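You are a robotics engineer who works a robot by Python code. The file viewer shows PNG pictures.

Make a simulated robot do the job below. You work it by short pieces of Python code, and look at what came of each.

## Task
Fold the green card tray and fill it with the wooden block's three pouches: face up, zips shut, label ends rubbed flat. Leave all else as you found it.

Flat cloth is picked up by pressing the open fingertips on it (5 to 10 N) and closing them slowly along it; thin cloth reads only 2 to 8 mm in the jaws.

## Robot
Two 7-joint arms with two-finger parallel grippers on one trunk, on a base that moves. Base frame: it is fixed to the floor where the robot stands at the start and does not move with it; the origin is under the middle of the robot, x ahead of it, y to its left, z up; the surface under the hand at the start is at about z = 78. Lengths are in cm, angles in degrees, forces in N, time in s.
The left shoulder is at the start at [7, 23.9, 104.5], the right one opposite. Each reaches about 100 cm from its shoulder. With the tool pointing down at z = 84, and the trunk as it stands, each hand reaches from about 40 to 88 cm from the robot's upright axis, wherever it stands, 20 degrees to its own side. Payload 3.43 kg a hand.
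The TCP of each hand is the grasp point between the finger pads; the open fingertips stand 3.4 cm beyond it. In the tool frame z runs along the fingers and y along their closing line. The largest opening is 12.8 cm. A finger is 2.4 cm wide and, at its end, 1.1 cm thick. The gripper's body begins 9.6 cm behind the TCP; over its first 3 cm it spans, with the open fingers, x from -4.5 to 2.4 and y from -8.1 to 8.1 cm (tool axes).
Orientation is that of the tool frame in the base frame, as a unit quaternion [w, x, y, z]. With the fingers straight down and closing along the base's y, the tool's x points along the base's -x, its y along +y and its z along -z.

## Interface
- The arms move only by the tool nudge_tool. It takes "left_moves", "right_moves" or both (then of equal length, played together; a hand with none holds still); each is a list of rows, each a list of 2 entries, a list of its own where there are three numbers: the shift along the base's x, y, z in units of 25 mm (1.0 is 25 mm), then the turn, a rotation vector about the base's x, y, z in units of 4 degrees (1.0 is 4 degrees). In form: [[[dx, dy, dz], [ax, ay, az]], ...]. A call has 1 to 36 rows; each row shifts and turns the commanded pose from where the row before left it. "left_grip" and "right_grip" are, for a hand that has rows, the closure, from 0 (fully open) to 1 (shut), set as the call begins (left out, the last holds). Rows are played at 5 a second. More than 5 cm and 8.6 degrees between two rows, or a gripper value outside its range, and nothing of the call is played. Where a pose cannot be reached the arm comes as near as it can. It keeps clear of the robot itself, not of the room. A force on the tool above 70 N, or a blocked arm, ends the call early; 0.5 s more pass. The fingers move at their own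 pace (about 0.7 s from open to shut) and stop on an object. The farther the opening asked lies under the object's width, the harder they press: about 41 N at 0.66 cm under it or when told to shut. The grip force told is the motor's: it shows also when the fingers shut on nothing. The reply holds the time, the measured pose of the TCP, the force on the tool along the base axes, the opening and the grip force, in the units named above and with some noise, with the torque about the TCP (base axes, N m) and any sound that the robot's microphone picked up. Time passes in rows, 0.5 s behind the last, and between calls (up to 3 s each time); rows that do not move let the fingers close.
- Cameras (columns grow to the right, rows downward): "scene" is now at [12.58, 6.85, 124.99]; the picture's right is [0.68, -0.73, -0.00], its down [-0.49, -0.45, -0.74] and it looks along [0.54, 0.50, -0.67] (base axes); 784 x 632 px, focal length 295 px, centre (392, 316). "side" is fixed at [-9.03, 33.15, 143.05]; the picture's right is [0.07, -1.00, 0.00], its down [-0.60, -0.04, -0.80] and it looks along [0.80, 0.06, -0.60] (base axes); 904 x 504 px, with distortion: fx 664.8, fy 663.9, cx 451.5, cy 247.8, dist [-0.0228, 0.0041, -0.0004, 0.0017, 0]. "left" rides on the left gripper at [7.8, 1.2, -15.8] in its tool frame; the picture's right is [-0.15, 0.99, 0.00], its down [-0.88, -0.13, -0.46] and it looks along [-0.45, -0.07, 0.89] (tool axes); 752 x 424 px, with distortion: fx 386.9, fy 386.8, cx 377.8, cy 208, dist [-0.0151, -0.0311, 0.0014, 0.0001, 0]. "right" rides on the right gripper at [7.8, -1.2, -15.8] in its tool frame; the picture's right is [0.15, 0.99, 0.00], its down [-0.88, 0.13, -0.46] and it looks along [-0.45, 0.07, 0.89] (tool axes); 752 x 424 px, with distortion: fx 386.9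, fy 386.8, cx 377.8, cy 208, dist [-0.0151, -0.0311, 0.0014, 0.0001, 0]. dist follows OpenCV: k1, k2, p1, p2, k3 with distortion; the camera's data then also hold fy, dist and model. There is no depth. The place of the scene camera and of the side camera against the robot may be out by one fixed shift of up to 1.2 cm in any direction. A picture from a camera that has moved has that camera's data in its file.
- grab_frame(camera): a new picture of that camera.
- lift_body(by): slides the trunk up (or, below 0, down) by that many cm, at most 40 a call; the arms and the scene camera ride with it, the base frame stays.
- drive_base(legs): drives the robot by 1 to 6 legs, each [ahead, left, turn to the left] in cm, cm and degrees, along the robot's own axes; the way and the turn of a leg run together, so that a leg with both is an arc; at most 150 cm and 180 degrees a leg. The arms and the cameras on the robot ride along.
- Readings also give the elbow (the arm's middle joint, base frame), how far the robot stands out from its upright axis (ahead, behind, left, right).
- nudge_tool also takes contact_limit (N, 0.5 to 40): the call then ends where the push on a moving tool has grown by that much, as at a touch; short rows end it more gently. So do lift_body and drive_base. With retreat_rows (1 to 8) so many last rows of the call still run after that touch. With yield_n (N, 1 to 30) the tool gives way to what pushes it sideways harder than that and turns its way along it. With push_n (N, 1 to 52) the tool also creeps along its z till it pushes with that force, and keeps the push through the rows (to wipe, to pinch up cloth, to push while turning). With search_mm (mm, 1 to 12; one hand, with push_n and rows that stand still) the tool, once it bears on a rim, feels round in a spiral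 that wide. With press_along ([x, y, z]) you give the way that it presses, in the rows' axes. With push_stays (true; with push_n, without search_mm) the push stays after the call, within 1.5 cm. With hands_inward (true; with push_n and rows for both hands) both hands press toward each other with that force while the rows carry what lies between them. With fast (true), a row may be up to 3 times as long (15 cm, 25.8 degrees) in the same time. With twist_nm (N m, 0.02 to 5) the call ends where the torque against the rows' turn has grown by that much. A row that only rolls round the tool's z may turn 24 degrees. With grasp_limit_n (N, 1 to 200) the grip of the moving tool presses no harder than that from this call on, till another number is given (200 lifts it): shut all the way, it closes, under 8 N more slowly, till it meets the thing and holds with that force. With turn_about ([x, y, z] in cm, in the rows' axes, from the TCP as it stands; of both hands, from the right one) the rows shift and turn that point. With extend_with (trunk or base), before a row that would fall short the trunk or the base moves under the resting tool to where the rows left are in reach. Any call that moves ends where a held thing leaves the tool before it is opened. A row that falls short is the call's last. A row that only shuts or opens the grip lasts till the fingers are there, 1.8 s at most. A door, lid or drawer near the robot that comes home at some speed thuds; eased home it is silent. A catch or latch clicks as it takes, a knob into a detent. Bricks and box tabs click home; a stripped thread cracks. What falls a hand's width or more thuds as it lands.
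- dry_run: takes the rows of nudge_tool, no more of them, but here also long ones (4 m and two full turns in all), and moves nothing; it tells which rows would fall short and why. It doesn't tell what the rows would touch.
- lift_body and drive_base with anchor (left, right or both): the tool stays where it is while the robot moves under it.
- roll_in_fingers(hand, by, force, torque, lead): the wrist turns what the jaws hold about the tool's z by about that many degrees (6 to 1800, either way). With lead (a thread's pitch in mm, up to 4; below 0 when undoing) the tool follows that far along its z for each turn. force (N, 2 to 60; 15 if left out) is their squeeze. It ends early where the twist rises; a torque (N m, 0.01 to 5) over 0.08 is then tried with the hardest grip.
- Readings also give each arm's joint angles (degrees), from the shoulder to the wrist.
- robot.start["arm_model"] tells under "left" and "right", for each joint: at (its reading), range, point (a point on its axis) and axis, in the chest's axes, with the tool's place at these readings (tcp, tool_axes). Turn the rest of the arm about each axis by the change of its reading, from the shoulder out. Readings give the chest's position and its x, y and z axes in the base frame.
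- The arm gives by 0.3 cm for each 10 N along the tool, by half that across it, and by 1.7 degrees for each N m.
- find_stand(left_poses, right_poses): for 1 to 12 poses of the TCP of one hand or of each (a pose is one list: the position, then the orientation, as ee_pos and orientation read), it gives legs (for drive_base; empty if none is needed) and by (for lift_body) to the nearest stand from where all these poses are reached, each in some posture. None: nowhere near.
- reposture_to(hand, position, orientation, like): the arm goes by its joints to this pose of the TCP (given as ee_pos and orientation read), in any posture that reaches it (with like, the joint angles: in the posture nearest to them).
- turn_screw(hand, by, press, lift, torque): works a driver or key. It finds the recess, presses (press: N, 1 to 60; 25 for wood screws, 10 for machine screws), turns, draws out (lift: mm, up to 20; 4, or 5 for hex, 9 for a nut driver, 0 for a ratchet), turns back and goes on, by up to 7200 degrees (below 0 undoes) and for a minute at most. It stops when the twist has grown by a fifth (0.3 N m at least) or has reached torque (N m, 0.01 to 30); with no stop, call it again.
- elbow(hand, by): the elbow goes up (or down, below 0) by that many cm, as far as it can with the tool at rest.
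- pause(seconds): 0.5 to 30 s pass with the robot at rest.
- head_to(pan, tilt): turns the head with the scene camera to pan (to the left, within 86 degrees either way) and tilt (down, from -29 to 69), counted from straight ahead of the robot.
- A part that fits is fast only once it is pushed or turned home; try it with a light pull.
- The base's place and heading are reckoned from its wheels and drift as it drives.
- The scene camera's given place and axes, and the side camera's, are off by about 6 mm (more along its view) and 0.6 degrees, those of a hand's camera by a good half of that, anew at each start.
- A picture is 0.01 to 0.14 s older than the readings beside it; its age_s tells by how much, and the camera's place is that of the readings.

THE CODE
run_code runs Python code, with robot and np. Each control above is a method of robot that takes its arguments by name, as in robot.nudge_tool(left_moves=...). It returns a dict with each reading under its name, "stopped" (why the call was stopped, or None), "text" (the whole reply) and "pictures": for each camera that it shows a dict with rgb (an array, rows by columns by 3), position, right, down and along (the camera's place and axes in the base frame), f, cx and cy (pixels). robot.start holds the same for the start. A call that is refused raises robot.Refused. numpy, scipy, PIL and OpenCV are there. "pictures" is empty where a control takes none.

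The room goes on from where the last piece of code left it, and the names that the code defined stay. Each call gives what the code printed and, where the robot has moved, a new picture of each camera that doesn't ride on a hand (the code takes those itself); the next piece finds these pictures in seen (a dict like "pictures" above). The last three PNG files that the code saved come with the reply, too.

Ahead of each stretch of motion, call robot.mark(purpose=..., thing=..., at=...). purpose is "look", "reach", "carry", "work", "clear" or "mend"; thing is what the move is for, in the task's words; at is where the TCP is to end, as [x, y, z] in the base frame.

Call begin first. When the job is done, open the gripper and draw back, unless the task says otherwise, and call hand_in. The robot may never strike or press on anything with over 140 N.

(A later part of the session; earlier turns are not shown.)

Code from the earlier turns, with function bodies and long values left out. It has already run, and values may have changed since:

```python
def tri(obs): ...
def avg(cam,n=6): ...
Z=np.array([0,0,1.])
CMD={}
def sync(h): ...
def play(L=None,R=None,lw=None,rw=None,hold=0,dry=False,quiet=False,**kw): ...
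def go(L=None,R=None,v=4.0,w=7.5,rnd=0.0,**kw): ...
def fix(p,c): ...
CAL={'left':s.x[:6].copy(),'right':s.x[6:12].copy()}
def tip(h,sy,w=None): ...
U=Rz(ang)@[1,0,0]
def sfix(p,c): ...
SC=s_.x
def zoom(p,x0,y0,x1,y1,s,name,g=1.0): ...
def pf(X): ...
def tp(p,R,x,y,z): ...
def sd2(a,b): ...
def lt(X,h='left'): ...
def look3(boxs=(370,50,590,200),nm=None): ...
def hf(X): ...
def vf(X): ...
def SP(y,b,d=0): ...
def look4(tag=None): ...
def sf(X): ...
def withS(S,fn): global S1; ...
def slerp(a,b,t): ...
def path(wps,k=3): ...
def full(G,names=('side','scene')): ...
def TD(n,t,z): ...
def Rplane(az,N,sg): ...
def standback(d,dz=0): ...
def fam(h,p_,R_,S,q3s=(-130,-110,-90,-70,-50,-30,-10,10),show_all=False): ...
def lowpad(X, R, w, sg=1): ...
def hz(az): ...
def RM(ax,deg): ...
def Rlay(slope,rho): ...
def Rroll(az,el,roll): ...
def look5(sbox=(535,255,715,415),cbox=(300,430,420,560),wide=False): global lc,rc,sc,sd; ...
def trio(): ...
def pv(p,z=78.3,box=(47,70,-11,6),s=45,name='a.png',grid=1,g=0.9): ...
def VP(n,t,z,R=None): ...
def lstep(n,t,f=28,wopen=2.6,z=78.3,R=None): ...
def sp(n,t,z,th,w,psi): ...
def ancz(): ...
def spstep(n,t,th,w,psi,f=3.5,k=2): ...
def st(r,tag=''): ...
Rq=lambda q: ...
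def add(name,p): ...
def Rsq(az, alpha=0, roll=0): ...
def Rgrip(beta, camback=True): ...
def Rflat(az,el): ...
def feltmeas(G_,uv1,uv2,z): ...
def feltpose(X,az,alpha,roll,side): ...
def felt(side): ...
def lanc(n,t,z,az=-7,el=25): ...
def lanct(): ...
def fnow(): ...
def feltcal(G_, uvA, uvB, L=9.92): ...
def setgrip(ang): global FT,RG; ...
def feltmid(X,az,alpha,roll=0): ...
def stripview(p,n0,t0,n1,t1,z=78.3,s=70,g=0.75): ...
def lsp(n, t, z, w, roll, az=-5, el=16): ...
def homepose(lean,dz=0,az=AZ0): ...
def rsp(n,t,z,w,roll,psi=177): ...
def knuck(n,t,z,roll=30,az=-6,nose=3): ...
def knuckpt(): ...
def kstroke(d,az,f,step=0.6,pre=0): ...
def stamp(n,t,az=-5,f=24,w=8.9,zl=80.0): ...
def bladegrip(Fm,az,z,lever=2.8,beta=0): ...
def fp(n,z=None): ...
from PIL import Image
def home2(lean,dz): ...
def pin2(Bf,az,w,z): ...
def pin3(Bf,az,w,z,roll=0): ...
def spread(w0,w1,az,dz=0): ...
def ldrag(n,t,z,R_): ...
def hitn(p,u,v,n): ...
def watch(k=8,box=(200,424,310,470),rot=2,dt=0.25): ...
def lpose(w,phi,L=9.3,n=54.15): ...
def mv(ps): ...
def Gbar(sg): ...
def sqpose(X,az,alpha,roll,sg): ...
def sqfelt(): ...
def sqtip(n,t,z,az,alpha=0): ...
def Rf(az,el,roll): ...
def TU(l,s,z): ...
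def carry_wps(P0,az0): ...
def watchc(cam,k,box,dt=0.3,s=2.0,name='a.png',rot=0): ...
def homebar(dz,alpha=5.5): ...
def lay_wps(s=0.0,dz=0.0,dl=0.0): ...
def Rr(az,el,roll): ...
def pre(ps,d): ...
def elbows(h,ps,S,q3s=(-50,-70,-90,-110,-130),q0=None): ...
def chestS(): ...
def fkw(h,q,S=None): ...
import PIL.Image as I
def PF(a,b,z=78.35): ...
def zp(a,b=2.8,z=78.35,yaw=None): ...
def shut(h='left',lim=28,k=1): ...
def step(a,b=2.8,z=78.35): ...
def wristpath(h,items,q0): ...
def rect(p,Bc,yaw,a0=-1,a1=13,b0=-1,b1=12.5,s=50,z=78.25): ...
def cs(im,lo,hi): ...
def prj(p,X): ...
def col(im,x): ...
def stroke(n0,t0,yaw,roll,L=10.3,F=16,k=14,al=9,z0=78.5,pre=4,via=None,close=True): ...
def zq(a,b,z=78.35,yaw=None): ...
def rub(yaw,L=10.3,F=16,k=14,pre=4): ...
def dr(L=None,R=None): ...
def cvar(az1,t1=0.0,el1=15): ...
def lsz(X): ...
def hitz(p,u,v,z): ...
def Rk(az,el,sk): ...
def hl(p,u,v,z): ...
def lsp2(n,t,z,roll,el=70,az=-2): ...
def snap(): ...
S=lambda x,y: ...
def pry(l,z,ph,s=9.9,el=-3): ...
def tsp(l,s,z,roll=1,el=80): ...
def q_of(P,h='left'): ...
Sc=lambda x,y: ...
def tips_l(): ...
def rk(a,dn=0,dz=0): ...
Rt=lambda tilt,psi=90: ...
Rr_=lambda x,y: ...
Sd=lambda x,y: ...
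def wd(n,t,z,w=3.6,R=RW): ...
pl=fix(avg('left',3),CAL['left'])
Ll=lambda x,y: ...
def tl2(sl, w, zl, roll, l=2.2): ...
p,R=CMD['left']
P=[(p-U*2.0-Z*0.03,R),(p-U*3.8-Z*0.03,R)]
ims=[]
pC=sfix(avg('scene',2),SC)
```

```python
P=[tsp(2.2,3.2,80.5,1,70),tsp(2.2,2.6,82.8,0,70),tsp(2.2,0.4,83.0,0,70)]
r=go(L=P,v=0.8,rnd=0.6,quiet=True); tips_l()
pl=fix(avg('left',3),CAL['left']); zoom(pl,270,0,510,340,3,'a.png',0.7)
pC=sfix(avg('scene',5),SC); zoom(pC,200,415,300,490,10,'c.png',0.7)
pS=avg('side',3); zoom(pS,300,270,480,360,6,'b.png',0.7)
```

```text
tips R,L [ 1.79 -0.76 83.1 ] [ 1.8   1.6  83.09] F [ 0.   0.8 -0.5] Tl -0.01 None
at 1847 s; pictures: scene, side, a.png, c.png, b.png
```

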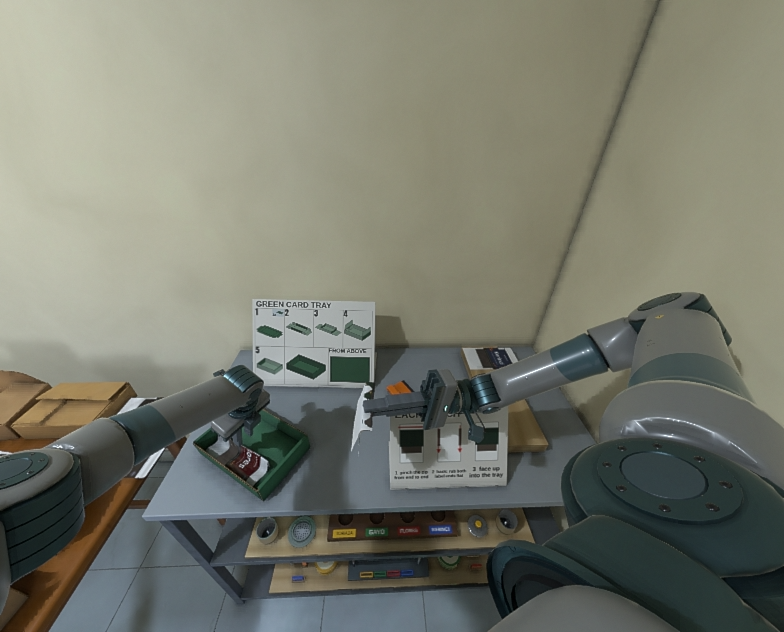

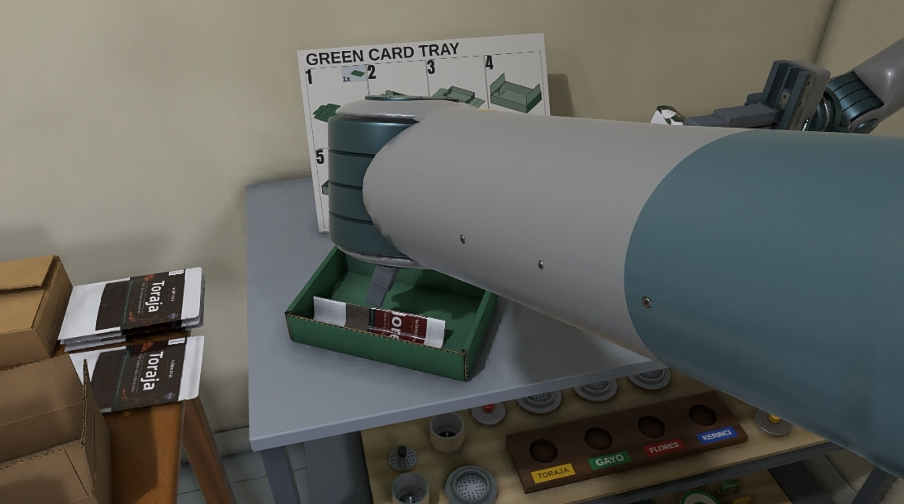

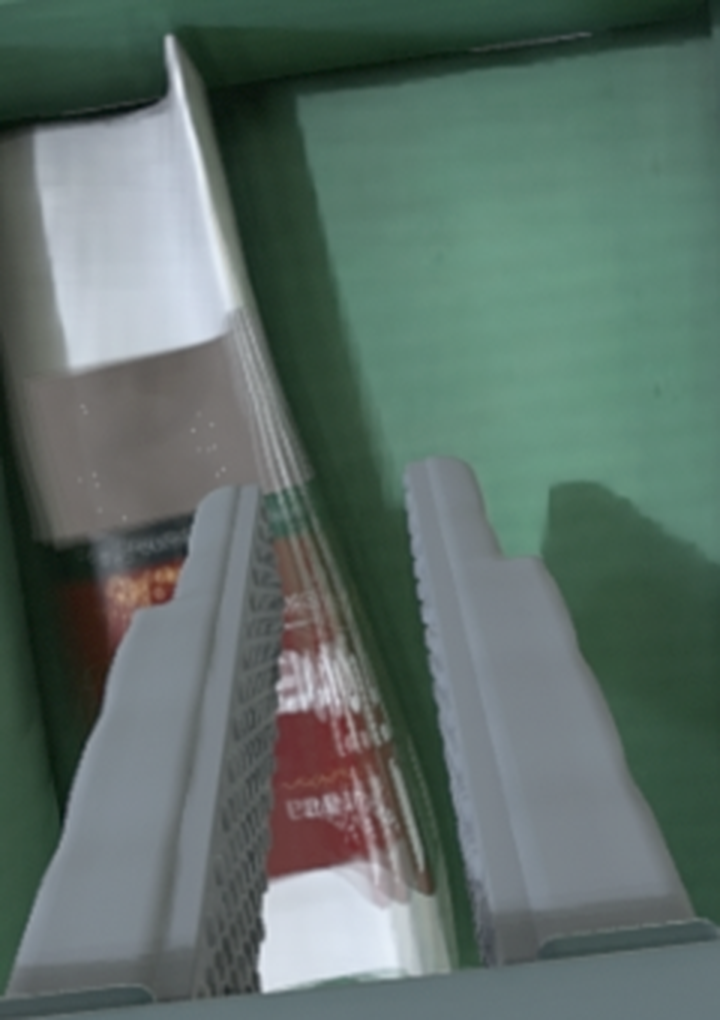

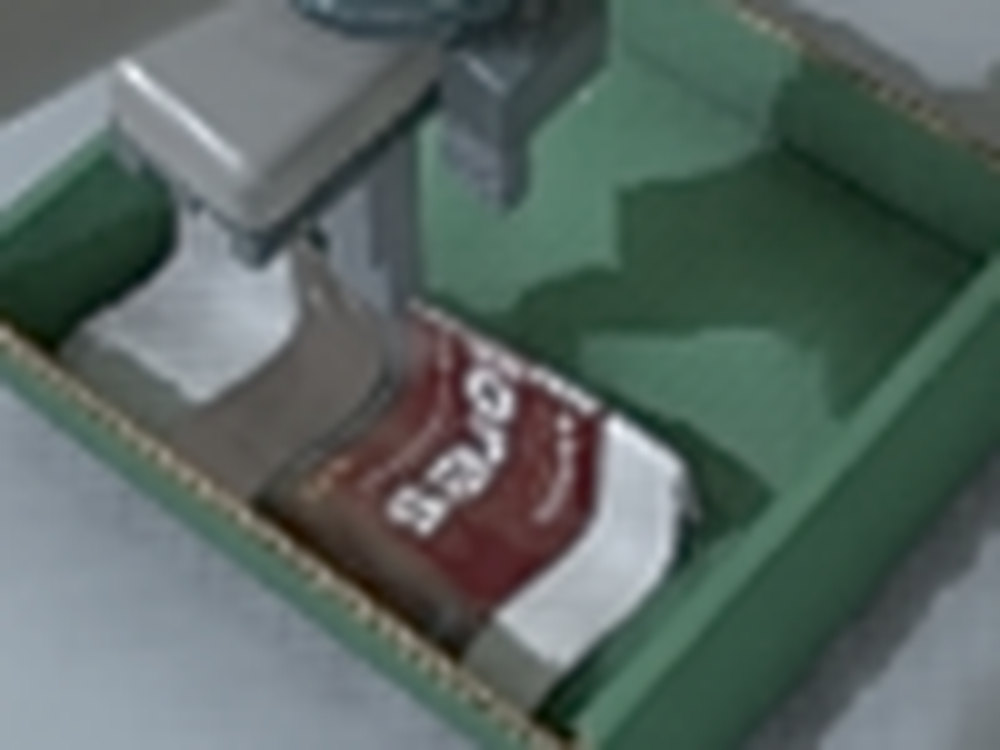

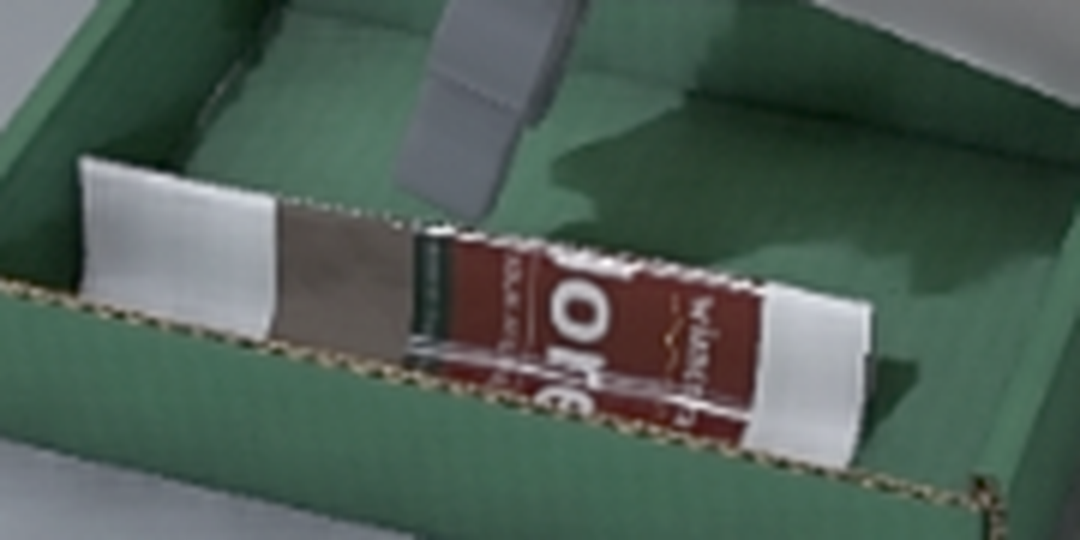

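```python
ims=[]
for i in range(3):
    pl=fix(robot.grab_frame(camera='left')['pictures']['left'],CAL['left']); ims.append(pl['rgb'][0:340,220:480])
I.fromarray(np.hstack(ims)).resize((1560,680),I.LANCZOS).save('a.png')
pC=sfix(avg('scene',2),SC); zoom(pC,200,415,300,490,10,'c.png',0.7)
```

```text
at 1852 s; pictures: a.png, c.png
```

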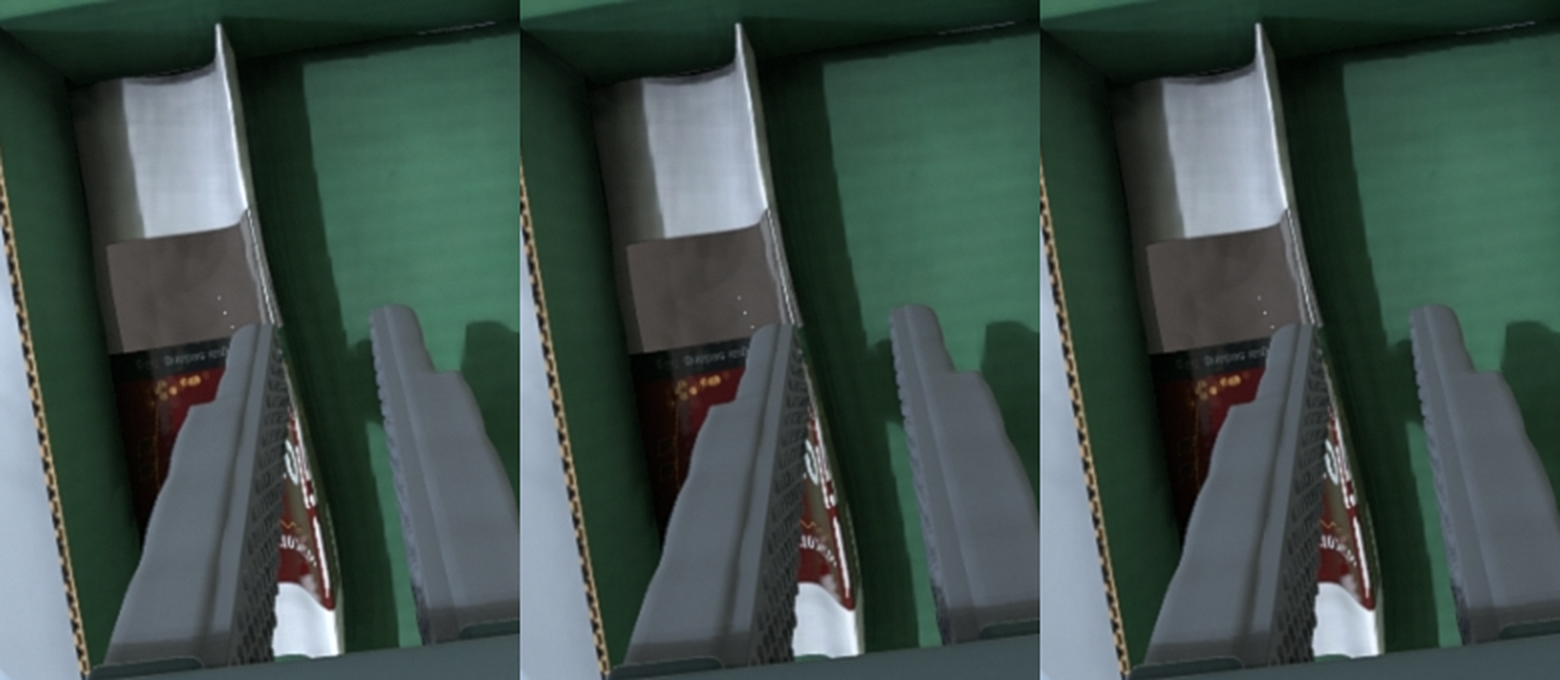

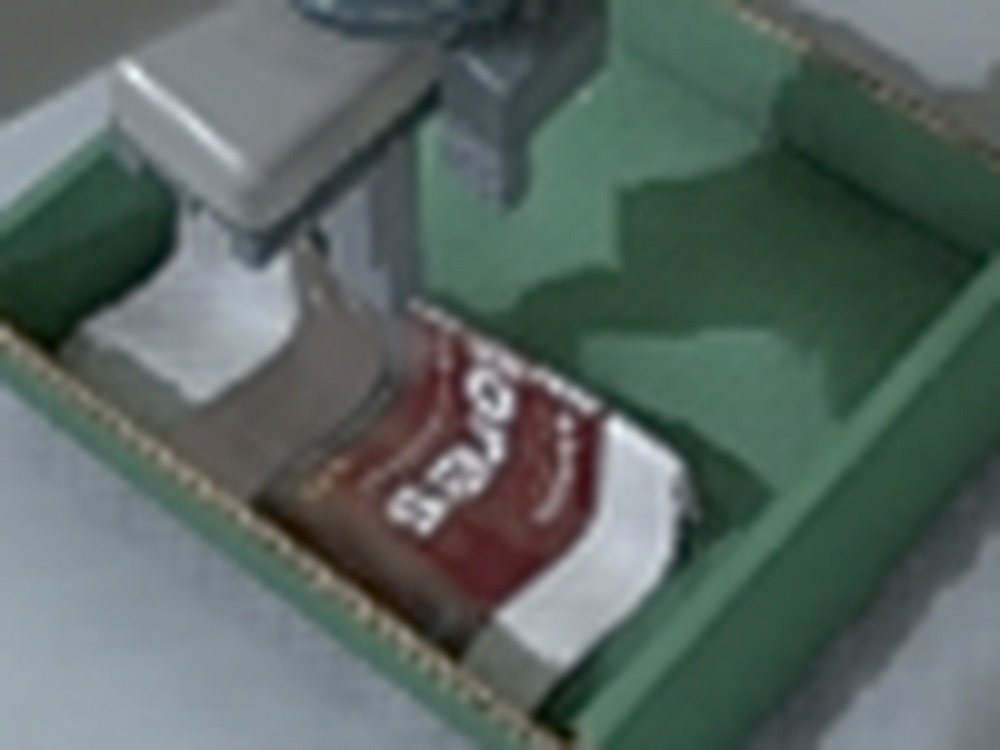

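```python
X,e=tri([(pl,330,12.5),(pS,313.7,296.3)]); print(np.round(lsz(X),2),e)
X,e=tri([(pl,220+332/2,606/2),(pC,200+60.8,415+41.5)]); print('red/white boundary apex',np.round(lsz(X),2),e)
for nm,px,z in [('foot apex',(330,12.5),81.6),('brown apex',(220+247/2,211/2),81.6),('mid apex',(220+268/2,322/2),81.6),('mid edge',(220+280/2,325/2),78.4),('foot edge',(220+238/2,62/2),78.4),('near apex',(220+332/2,606/2),81.6),('left edge mid',(220+108/2,352/2),78.4)]:
    print(nm,np.round(hl(pl,*px,z),2))
```

```text
[11.77  2.27 80.73] [0.15, 0.15]
red/white boundary apex [-5.22  1.61 81.42] [0.17, 0.17]
foot apex [11.28  2.14 81.6 ]
brown apex [ 6.3   2.17 81.6 ]
mid apex [ 3.2   2.05 81.6 ]
mid edge [ 3.09  2.01 78.4 ]
foot edge [11.32  2.1  78.4 ]
near apex [-5.22  1.43 81.6 ]
left edge mid [ 3.03  7.71 78.4 ]
at 1852 s; pictures: none, as the robot has not moved
```

```python
def ap(s,h): return tsp(2.2,s,78.85+h,0,70)
robot.mark(purpose='mend',thing='Flores pouch',at=list(ap(1.0,1.5)[0]))
r=go(L=[ap(1.3,3.9)],v=0.6,lw=0.05,quiet=True); tips_l()
P=[ap(2.0,3.35),ap(2.9,3.1),ap(3.7,2.75)]
r=go(L=P,v=0.35,rnd=0.3,quiet=True); tips_l()
pl=fix(robot.grab_frame(camera='left')['pictures']['left'],CAL['left']); zoom(pl,250,0,510,340,3,'a.png',0.7)
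pC=sfix(avg('scene',2),SC); zoom(pC,200,415,300,490,10,'c.png',0.7)
```

```text
tips R,L [ 1.9   1.45 82.98] [ 1.9   1.45 82.98] F [-0.3 -0.4 -0.1] Tl 0.01 None
  tips R,L [ 1.89  3.75 81.76] [ 1.89  3.75 81.76] F [ 1.2  0.3 -1. ] Tl -0.02 None
at 1858 s; pictures: scene, side, a.png, c.png
```

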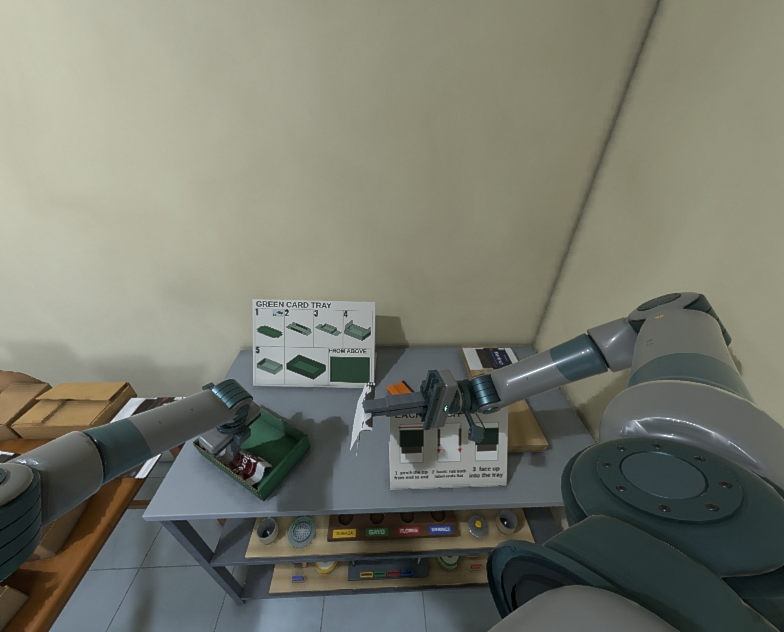

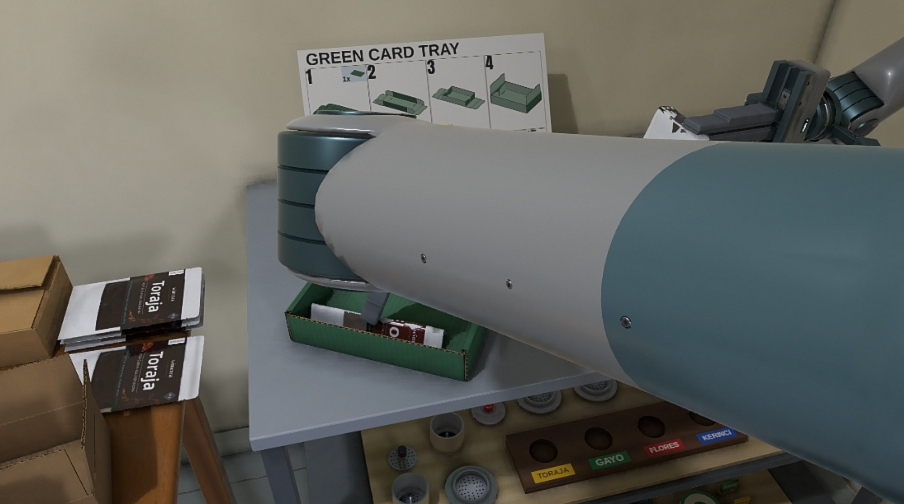

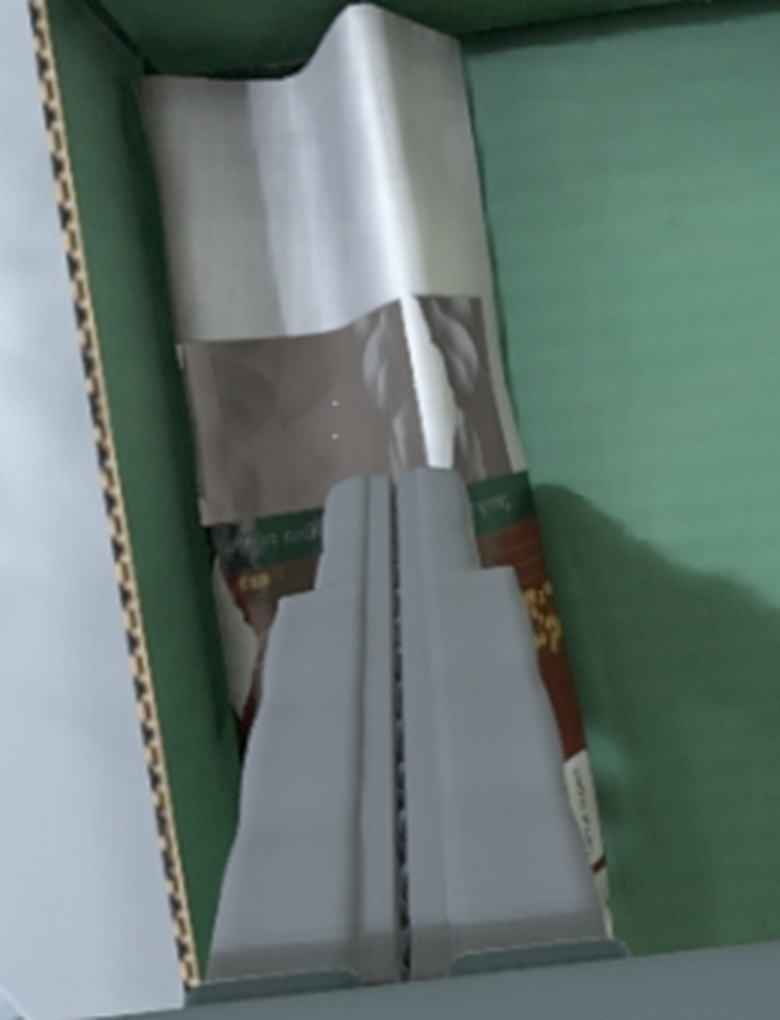

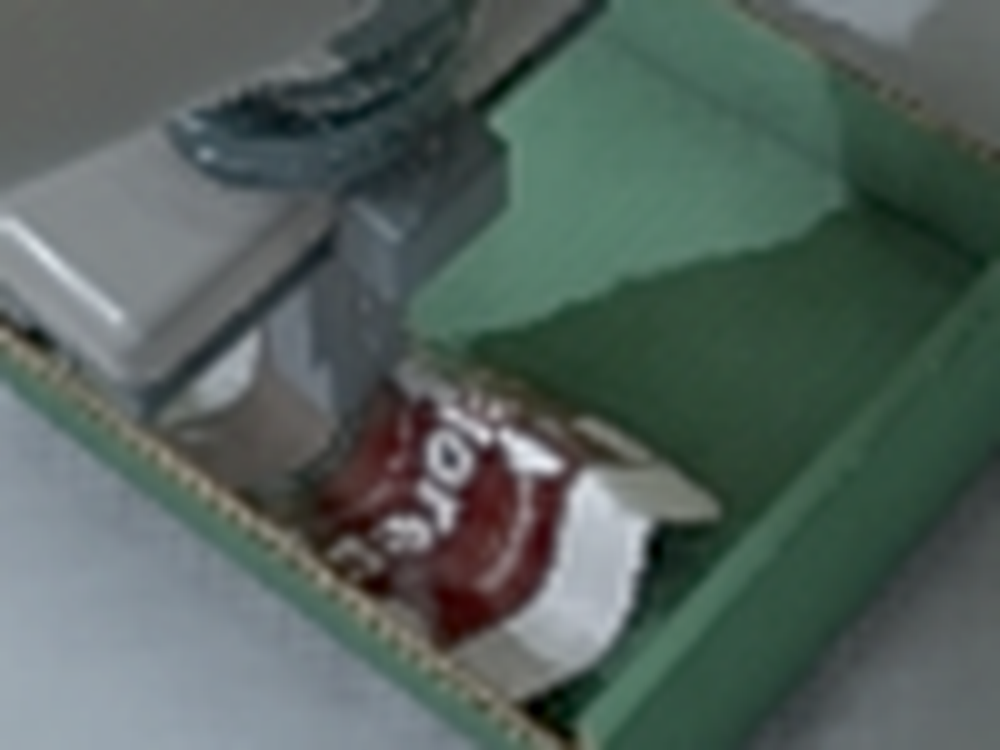

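```python
import inspect
pr,pl,pC,pS=snap()
Image.fromarray(pl['rgb']).resize((1504,848),Image.LANCZOS).save('a.png')
Image.fromarray(pS['rgb']).resize((1356,756),Image.LANCZOS).save('b.png')
Image.fromarray(pC['rgb']).resize((1176,948),Image.LANCZOS).save('c.png')
print(tips_l()); print(lsz(tip('left',1)),lsz(tip('left',-1)))
```

```text
tips R,L [ 1.89  3.75 81.76] [ 1.89  3.75 81.76] F [ 1.2  0.3 -1. ] Tl -0.02 None
None
[ 1.89  3.75 81.76] [ 1.89  3.75 81.76]
at 1862 s; pictures: a.png, b.png, c.png
```

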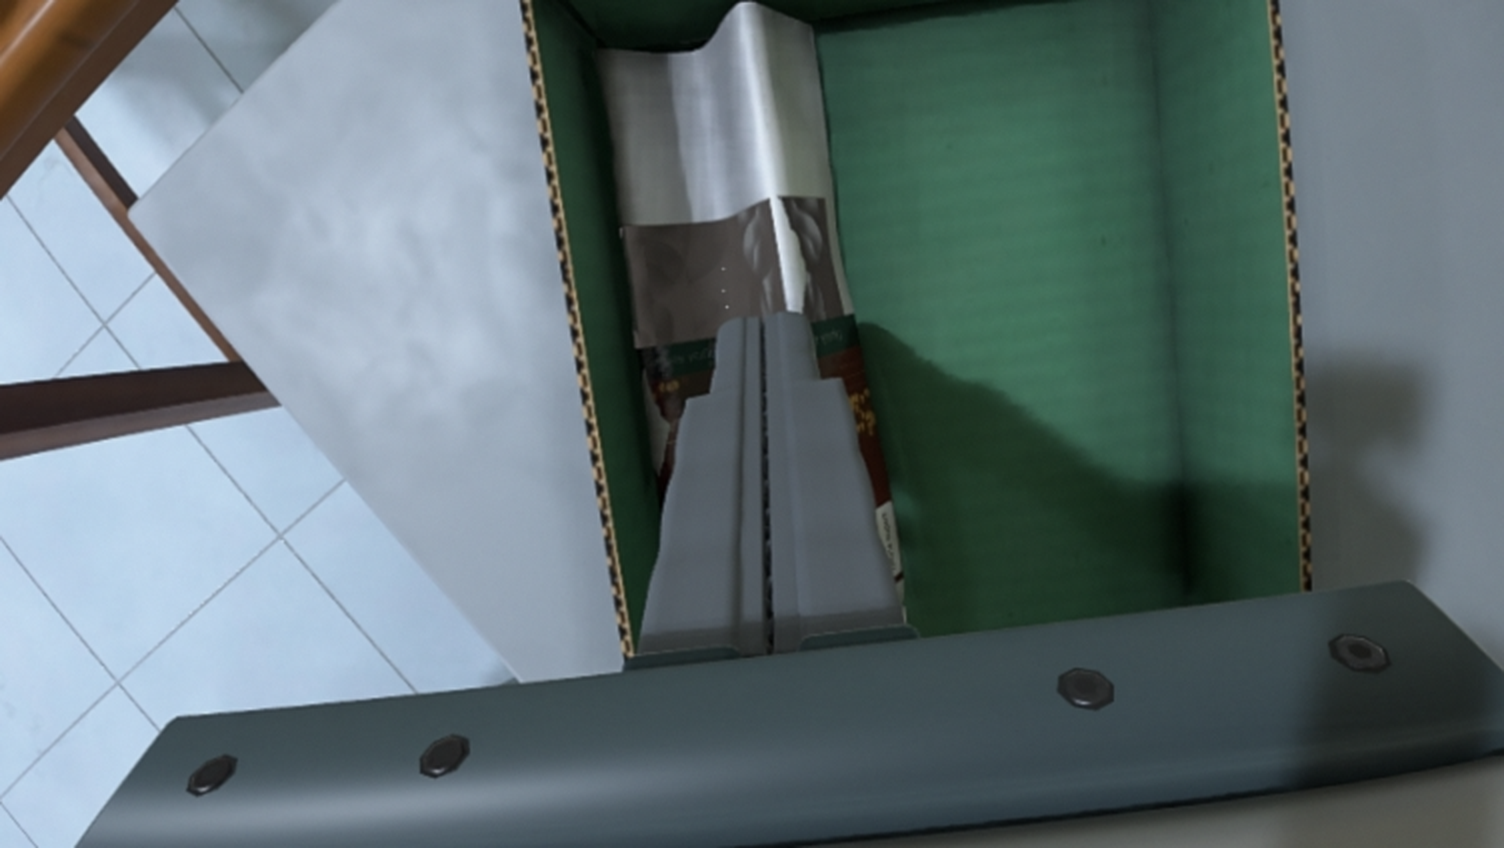

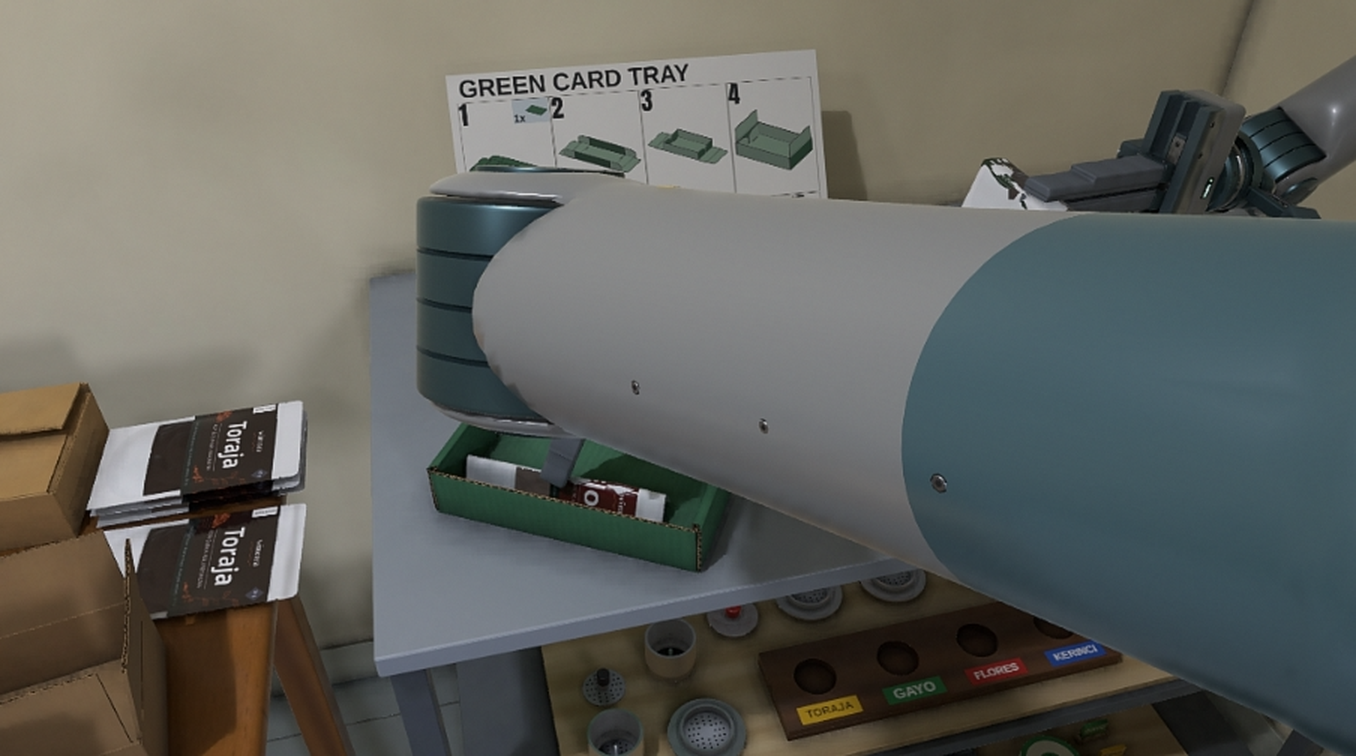

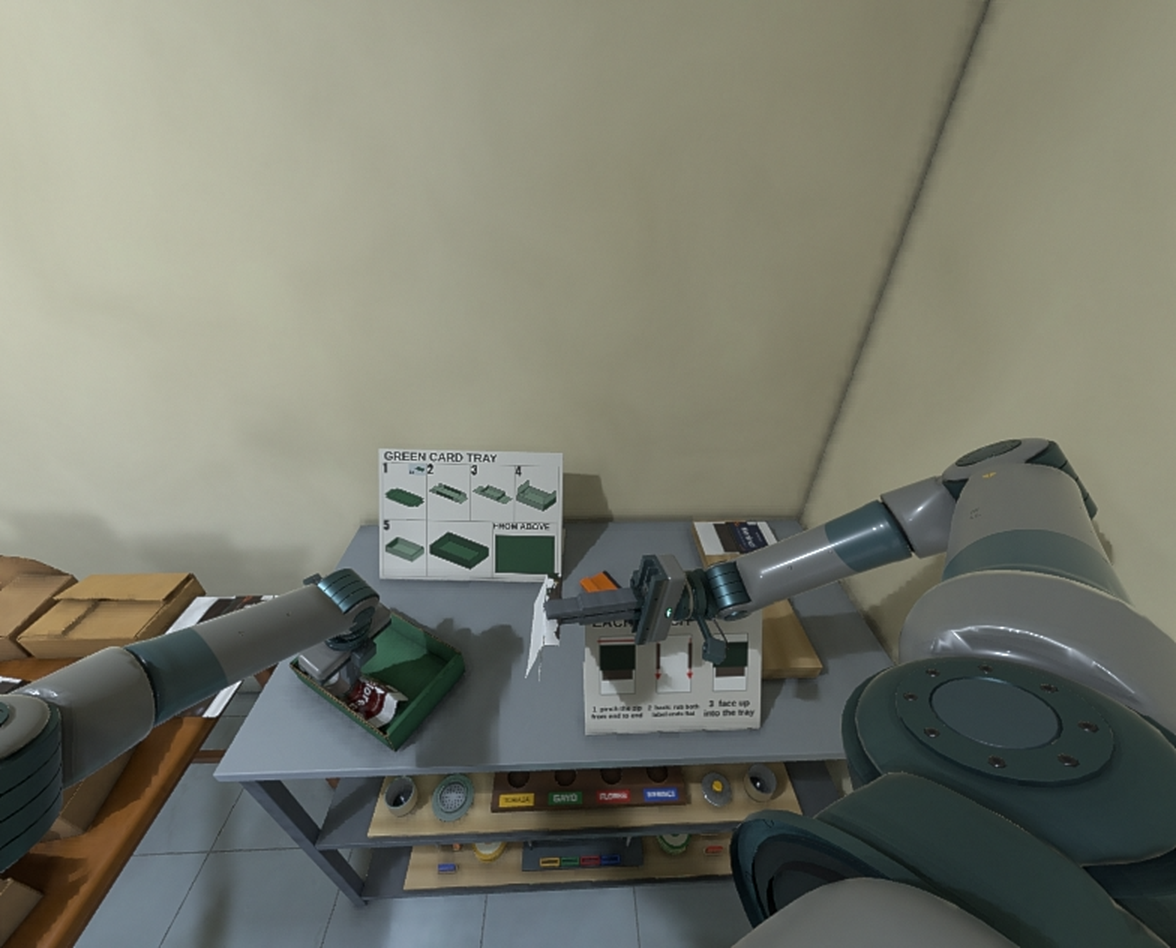

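```python
robot.mark(purpose='work',thing='Flores pouch',at=ap(2.0,1.95)[0].tolist())
r=go(L=[ap(3.0,2.4),ap(2.0,1.95)],v=0.35,hold=1,quiet=True); tips_l()
pr,pl,pC,pS=snap()
Image.fromarray(pl['rgb']).resize((1504,848),Image.LANCZOS).save('a.png')
zoom(pS,260,250,520,400,4,'b.png')
zoom(pC,180,380,330,510,6,'c.png')
```

```text
tips R,L [ 2.15  2.16 80.92] [ 2.15  2.16 80.92] F [-0.1  0.1 -1. ] Tl -0.0 None
at 1866 s; pictures: scene, side, a.png, b.png, c.png
```

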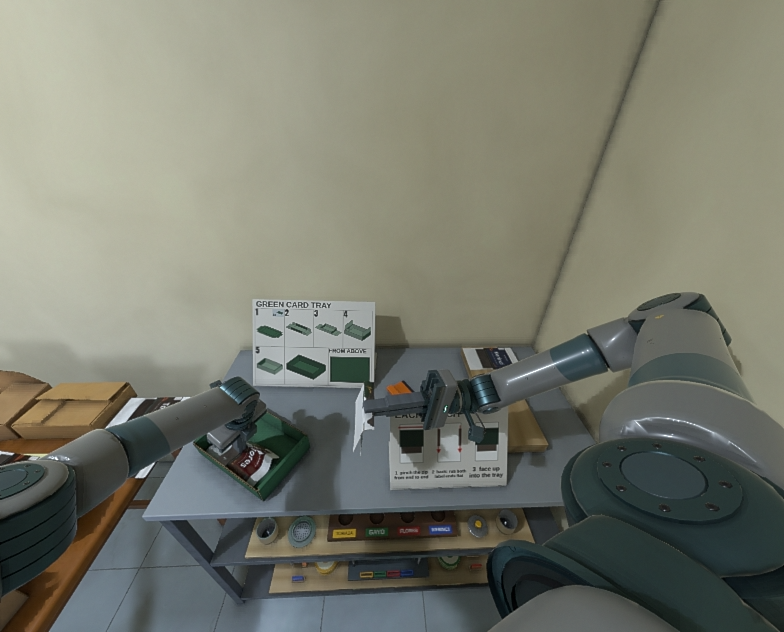

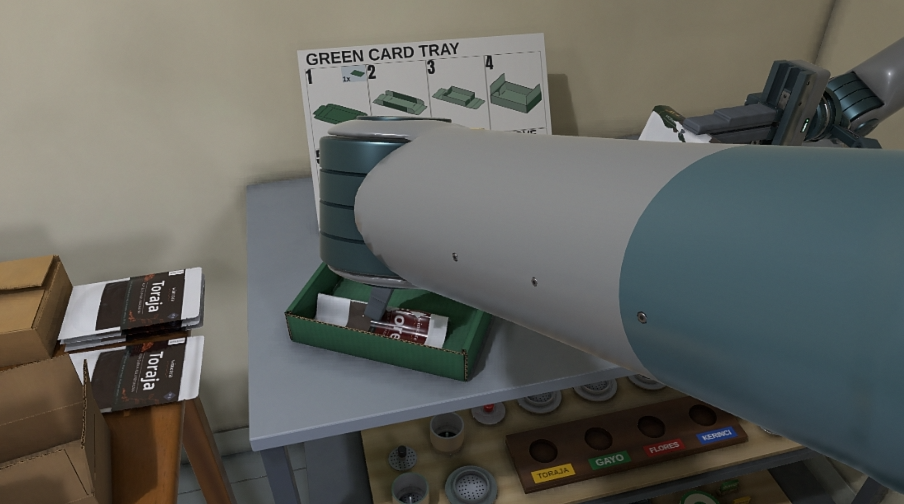

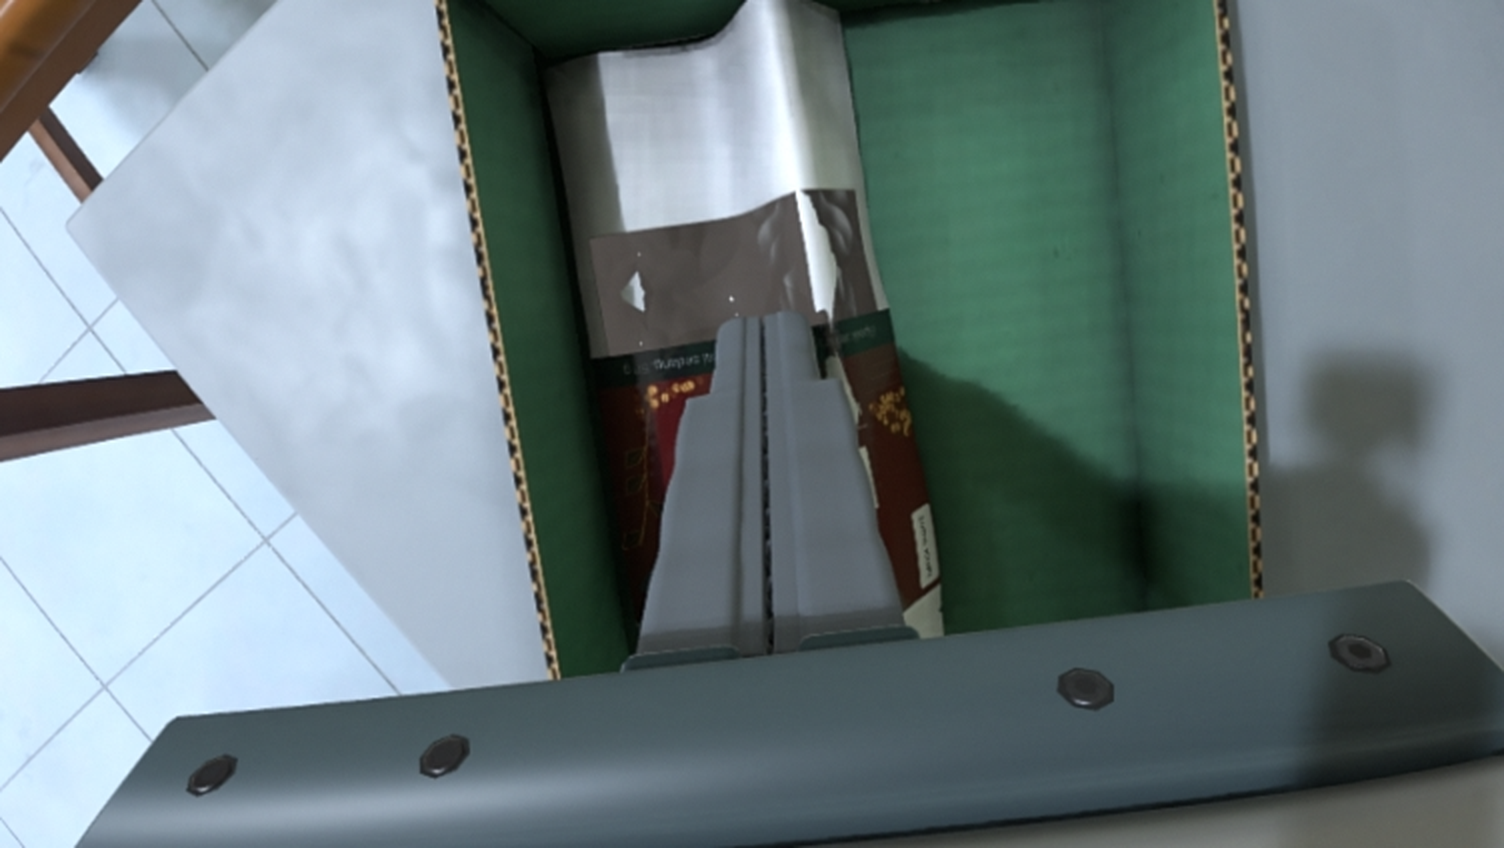

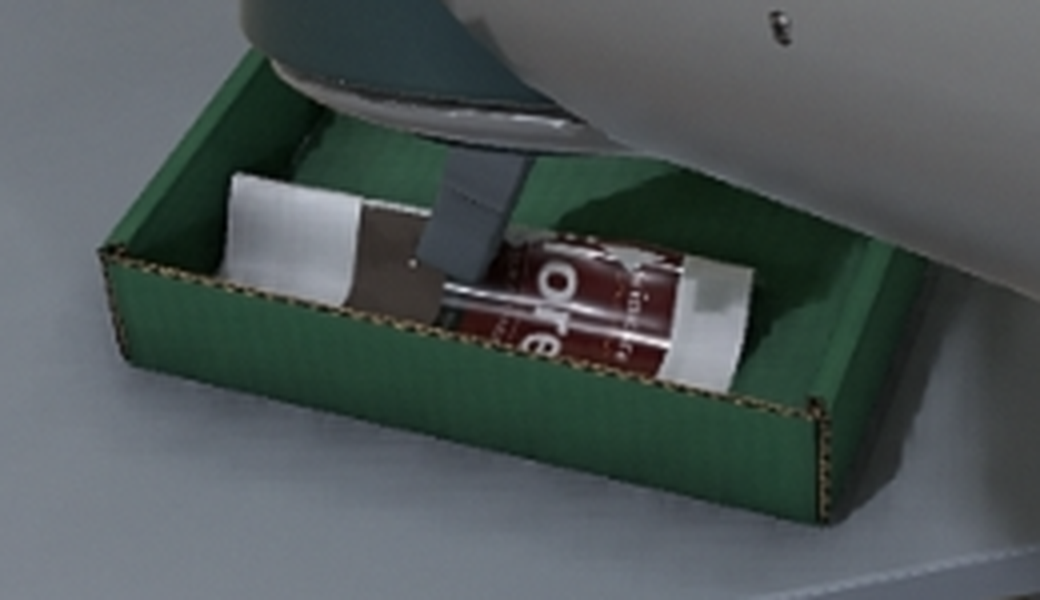

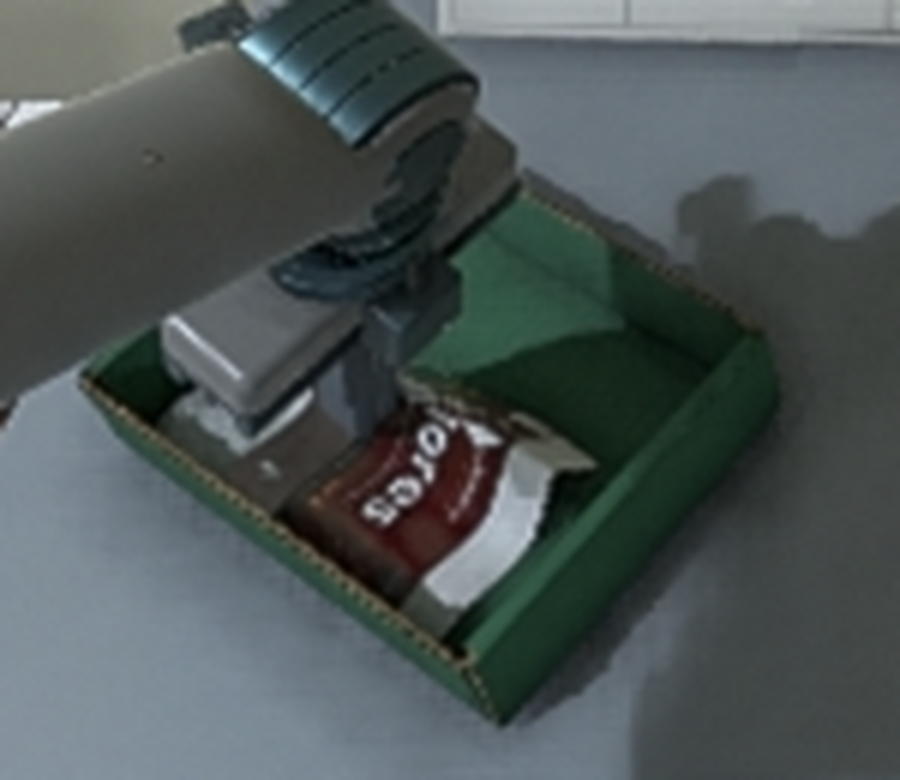

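```python
for nm,uv in [('apex label',(400,95)),('edge label',(428.5,95)),('edge band',(445,156)),('left far',(273,33)),('edge far',(420,6)),('edge near',(471,315))]:
    print(nm,[hl(pl,*uv,z).round(1) for z in (78.4,80,81.3)])
```

```text
apex label [array([ 6.8,  0.8, 78.4]), array([ 6.5,  0.9, 80. ]), array([ 6.3,  0.9, 81.3])]
edge label [array([ 6.5, -0.8, 78.4]), array([ 6.3, -0.6, 80. ]), array([ 6.1, -0.5, 81.3])]
edge band [array([ 3. , -1.3, 78.4]), array([ 3. , -1.1, 80. ]), array([ 3. , -0.9, 81.3])]
left far [array([11.3,  7.5, 78.4]), array([10.8,  7.1, 80. ]), array([10.3,  6.8, 81.3])]
edge far [array([11.4, -1. , 78.4]), array([10.9, -0.8, 80. ]), array([10.4, -0.6, 81.3])]
edge near [array([-6.8, -1.7, 78.4]), array([-6.1, -1.5, 80. ]), array([-5.6, -1.3, 81.3])]
at 1866 s; pictures: none, as the robot has not moved
```

```python
robot.mark(purpose='work',thing='Flores pouch',at=ap(0.0,1.3)[0].tolist())
r=go(L=[ap(2.1,3.1),ap(0.7,3.1),ap(0.5,2.4),ap(0.0,1.3)],v=0.45,hold=1,quiet=True); tips_l()
pr,pl,pC,pS=snap()
Image.fromarray(pl['rgb']).resize((1504,848),Image.LANCZOS).save('a.png')
zoom(pS,260,250,520,400,4,'b.png')
zoom(pC,180,380,330,510,6,'c.png')
```

```text
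tips R,L [ 2.04 -0.05 80.37] [ 2.04 -0.05 80.37] F [ 0.4 -0.5  0.6] Tl -0.01 None
at 1870 s; pictures: scene, side, a.png, b.png, c.png
```

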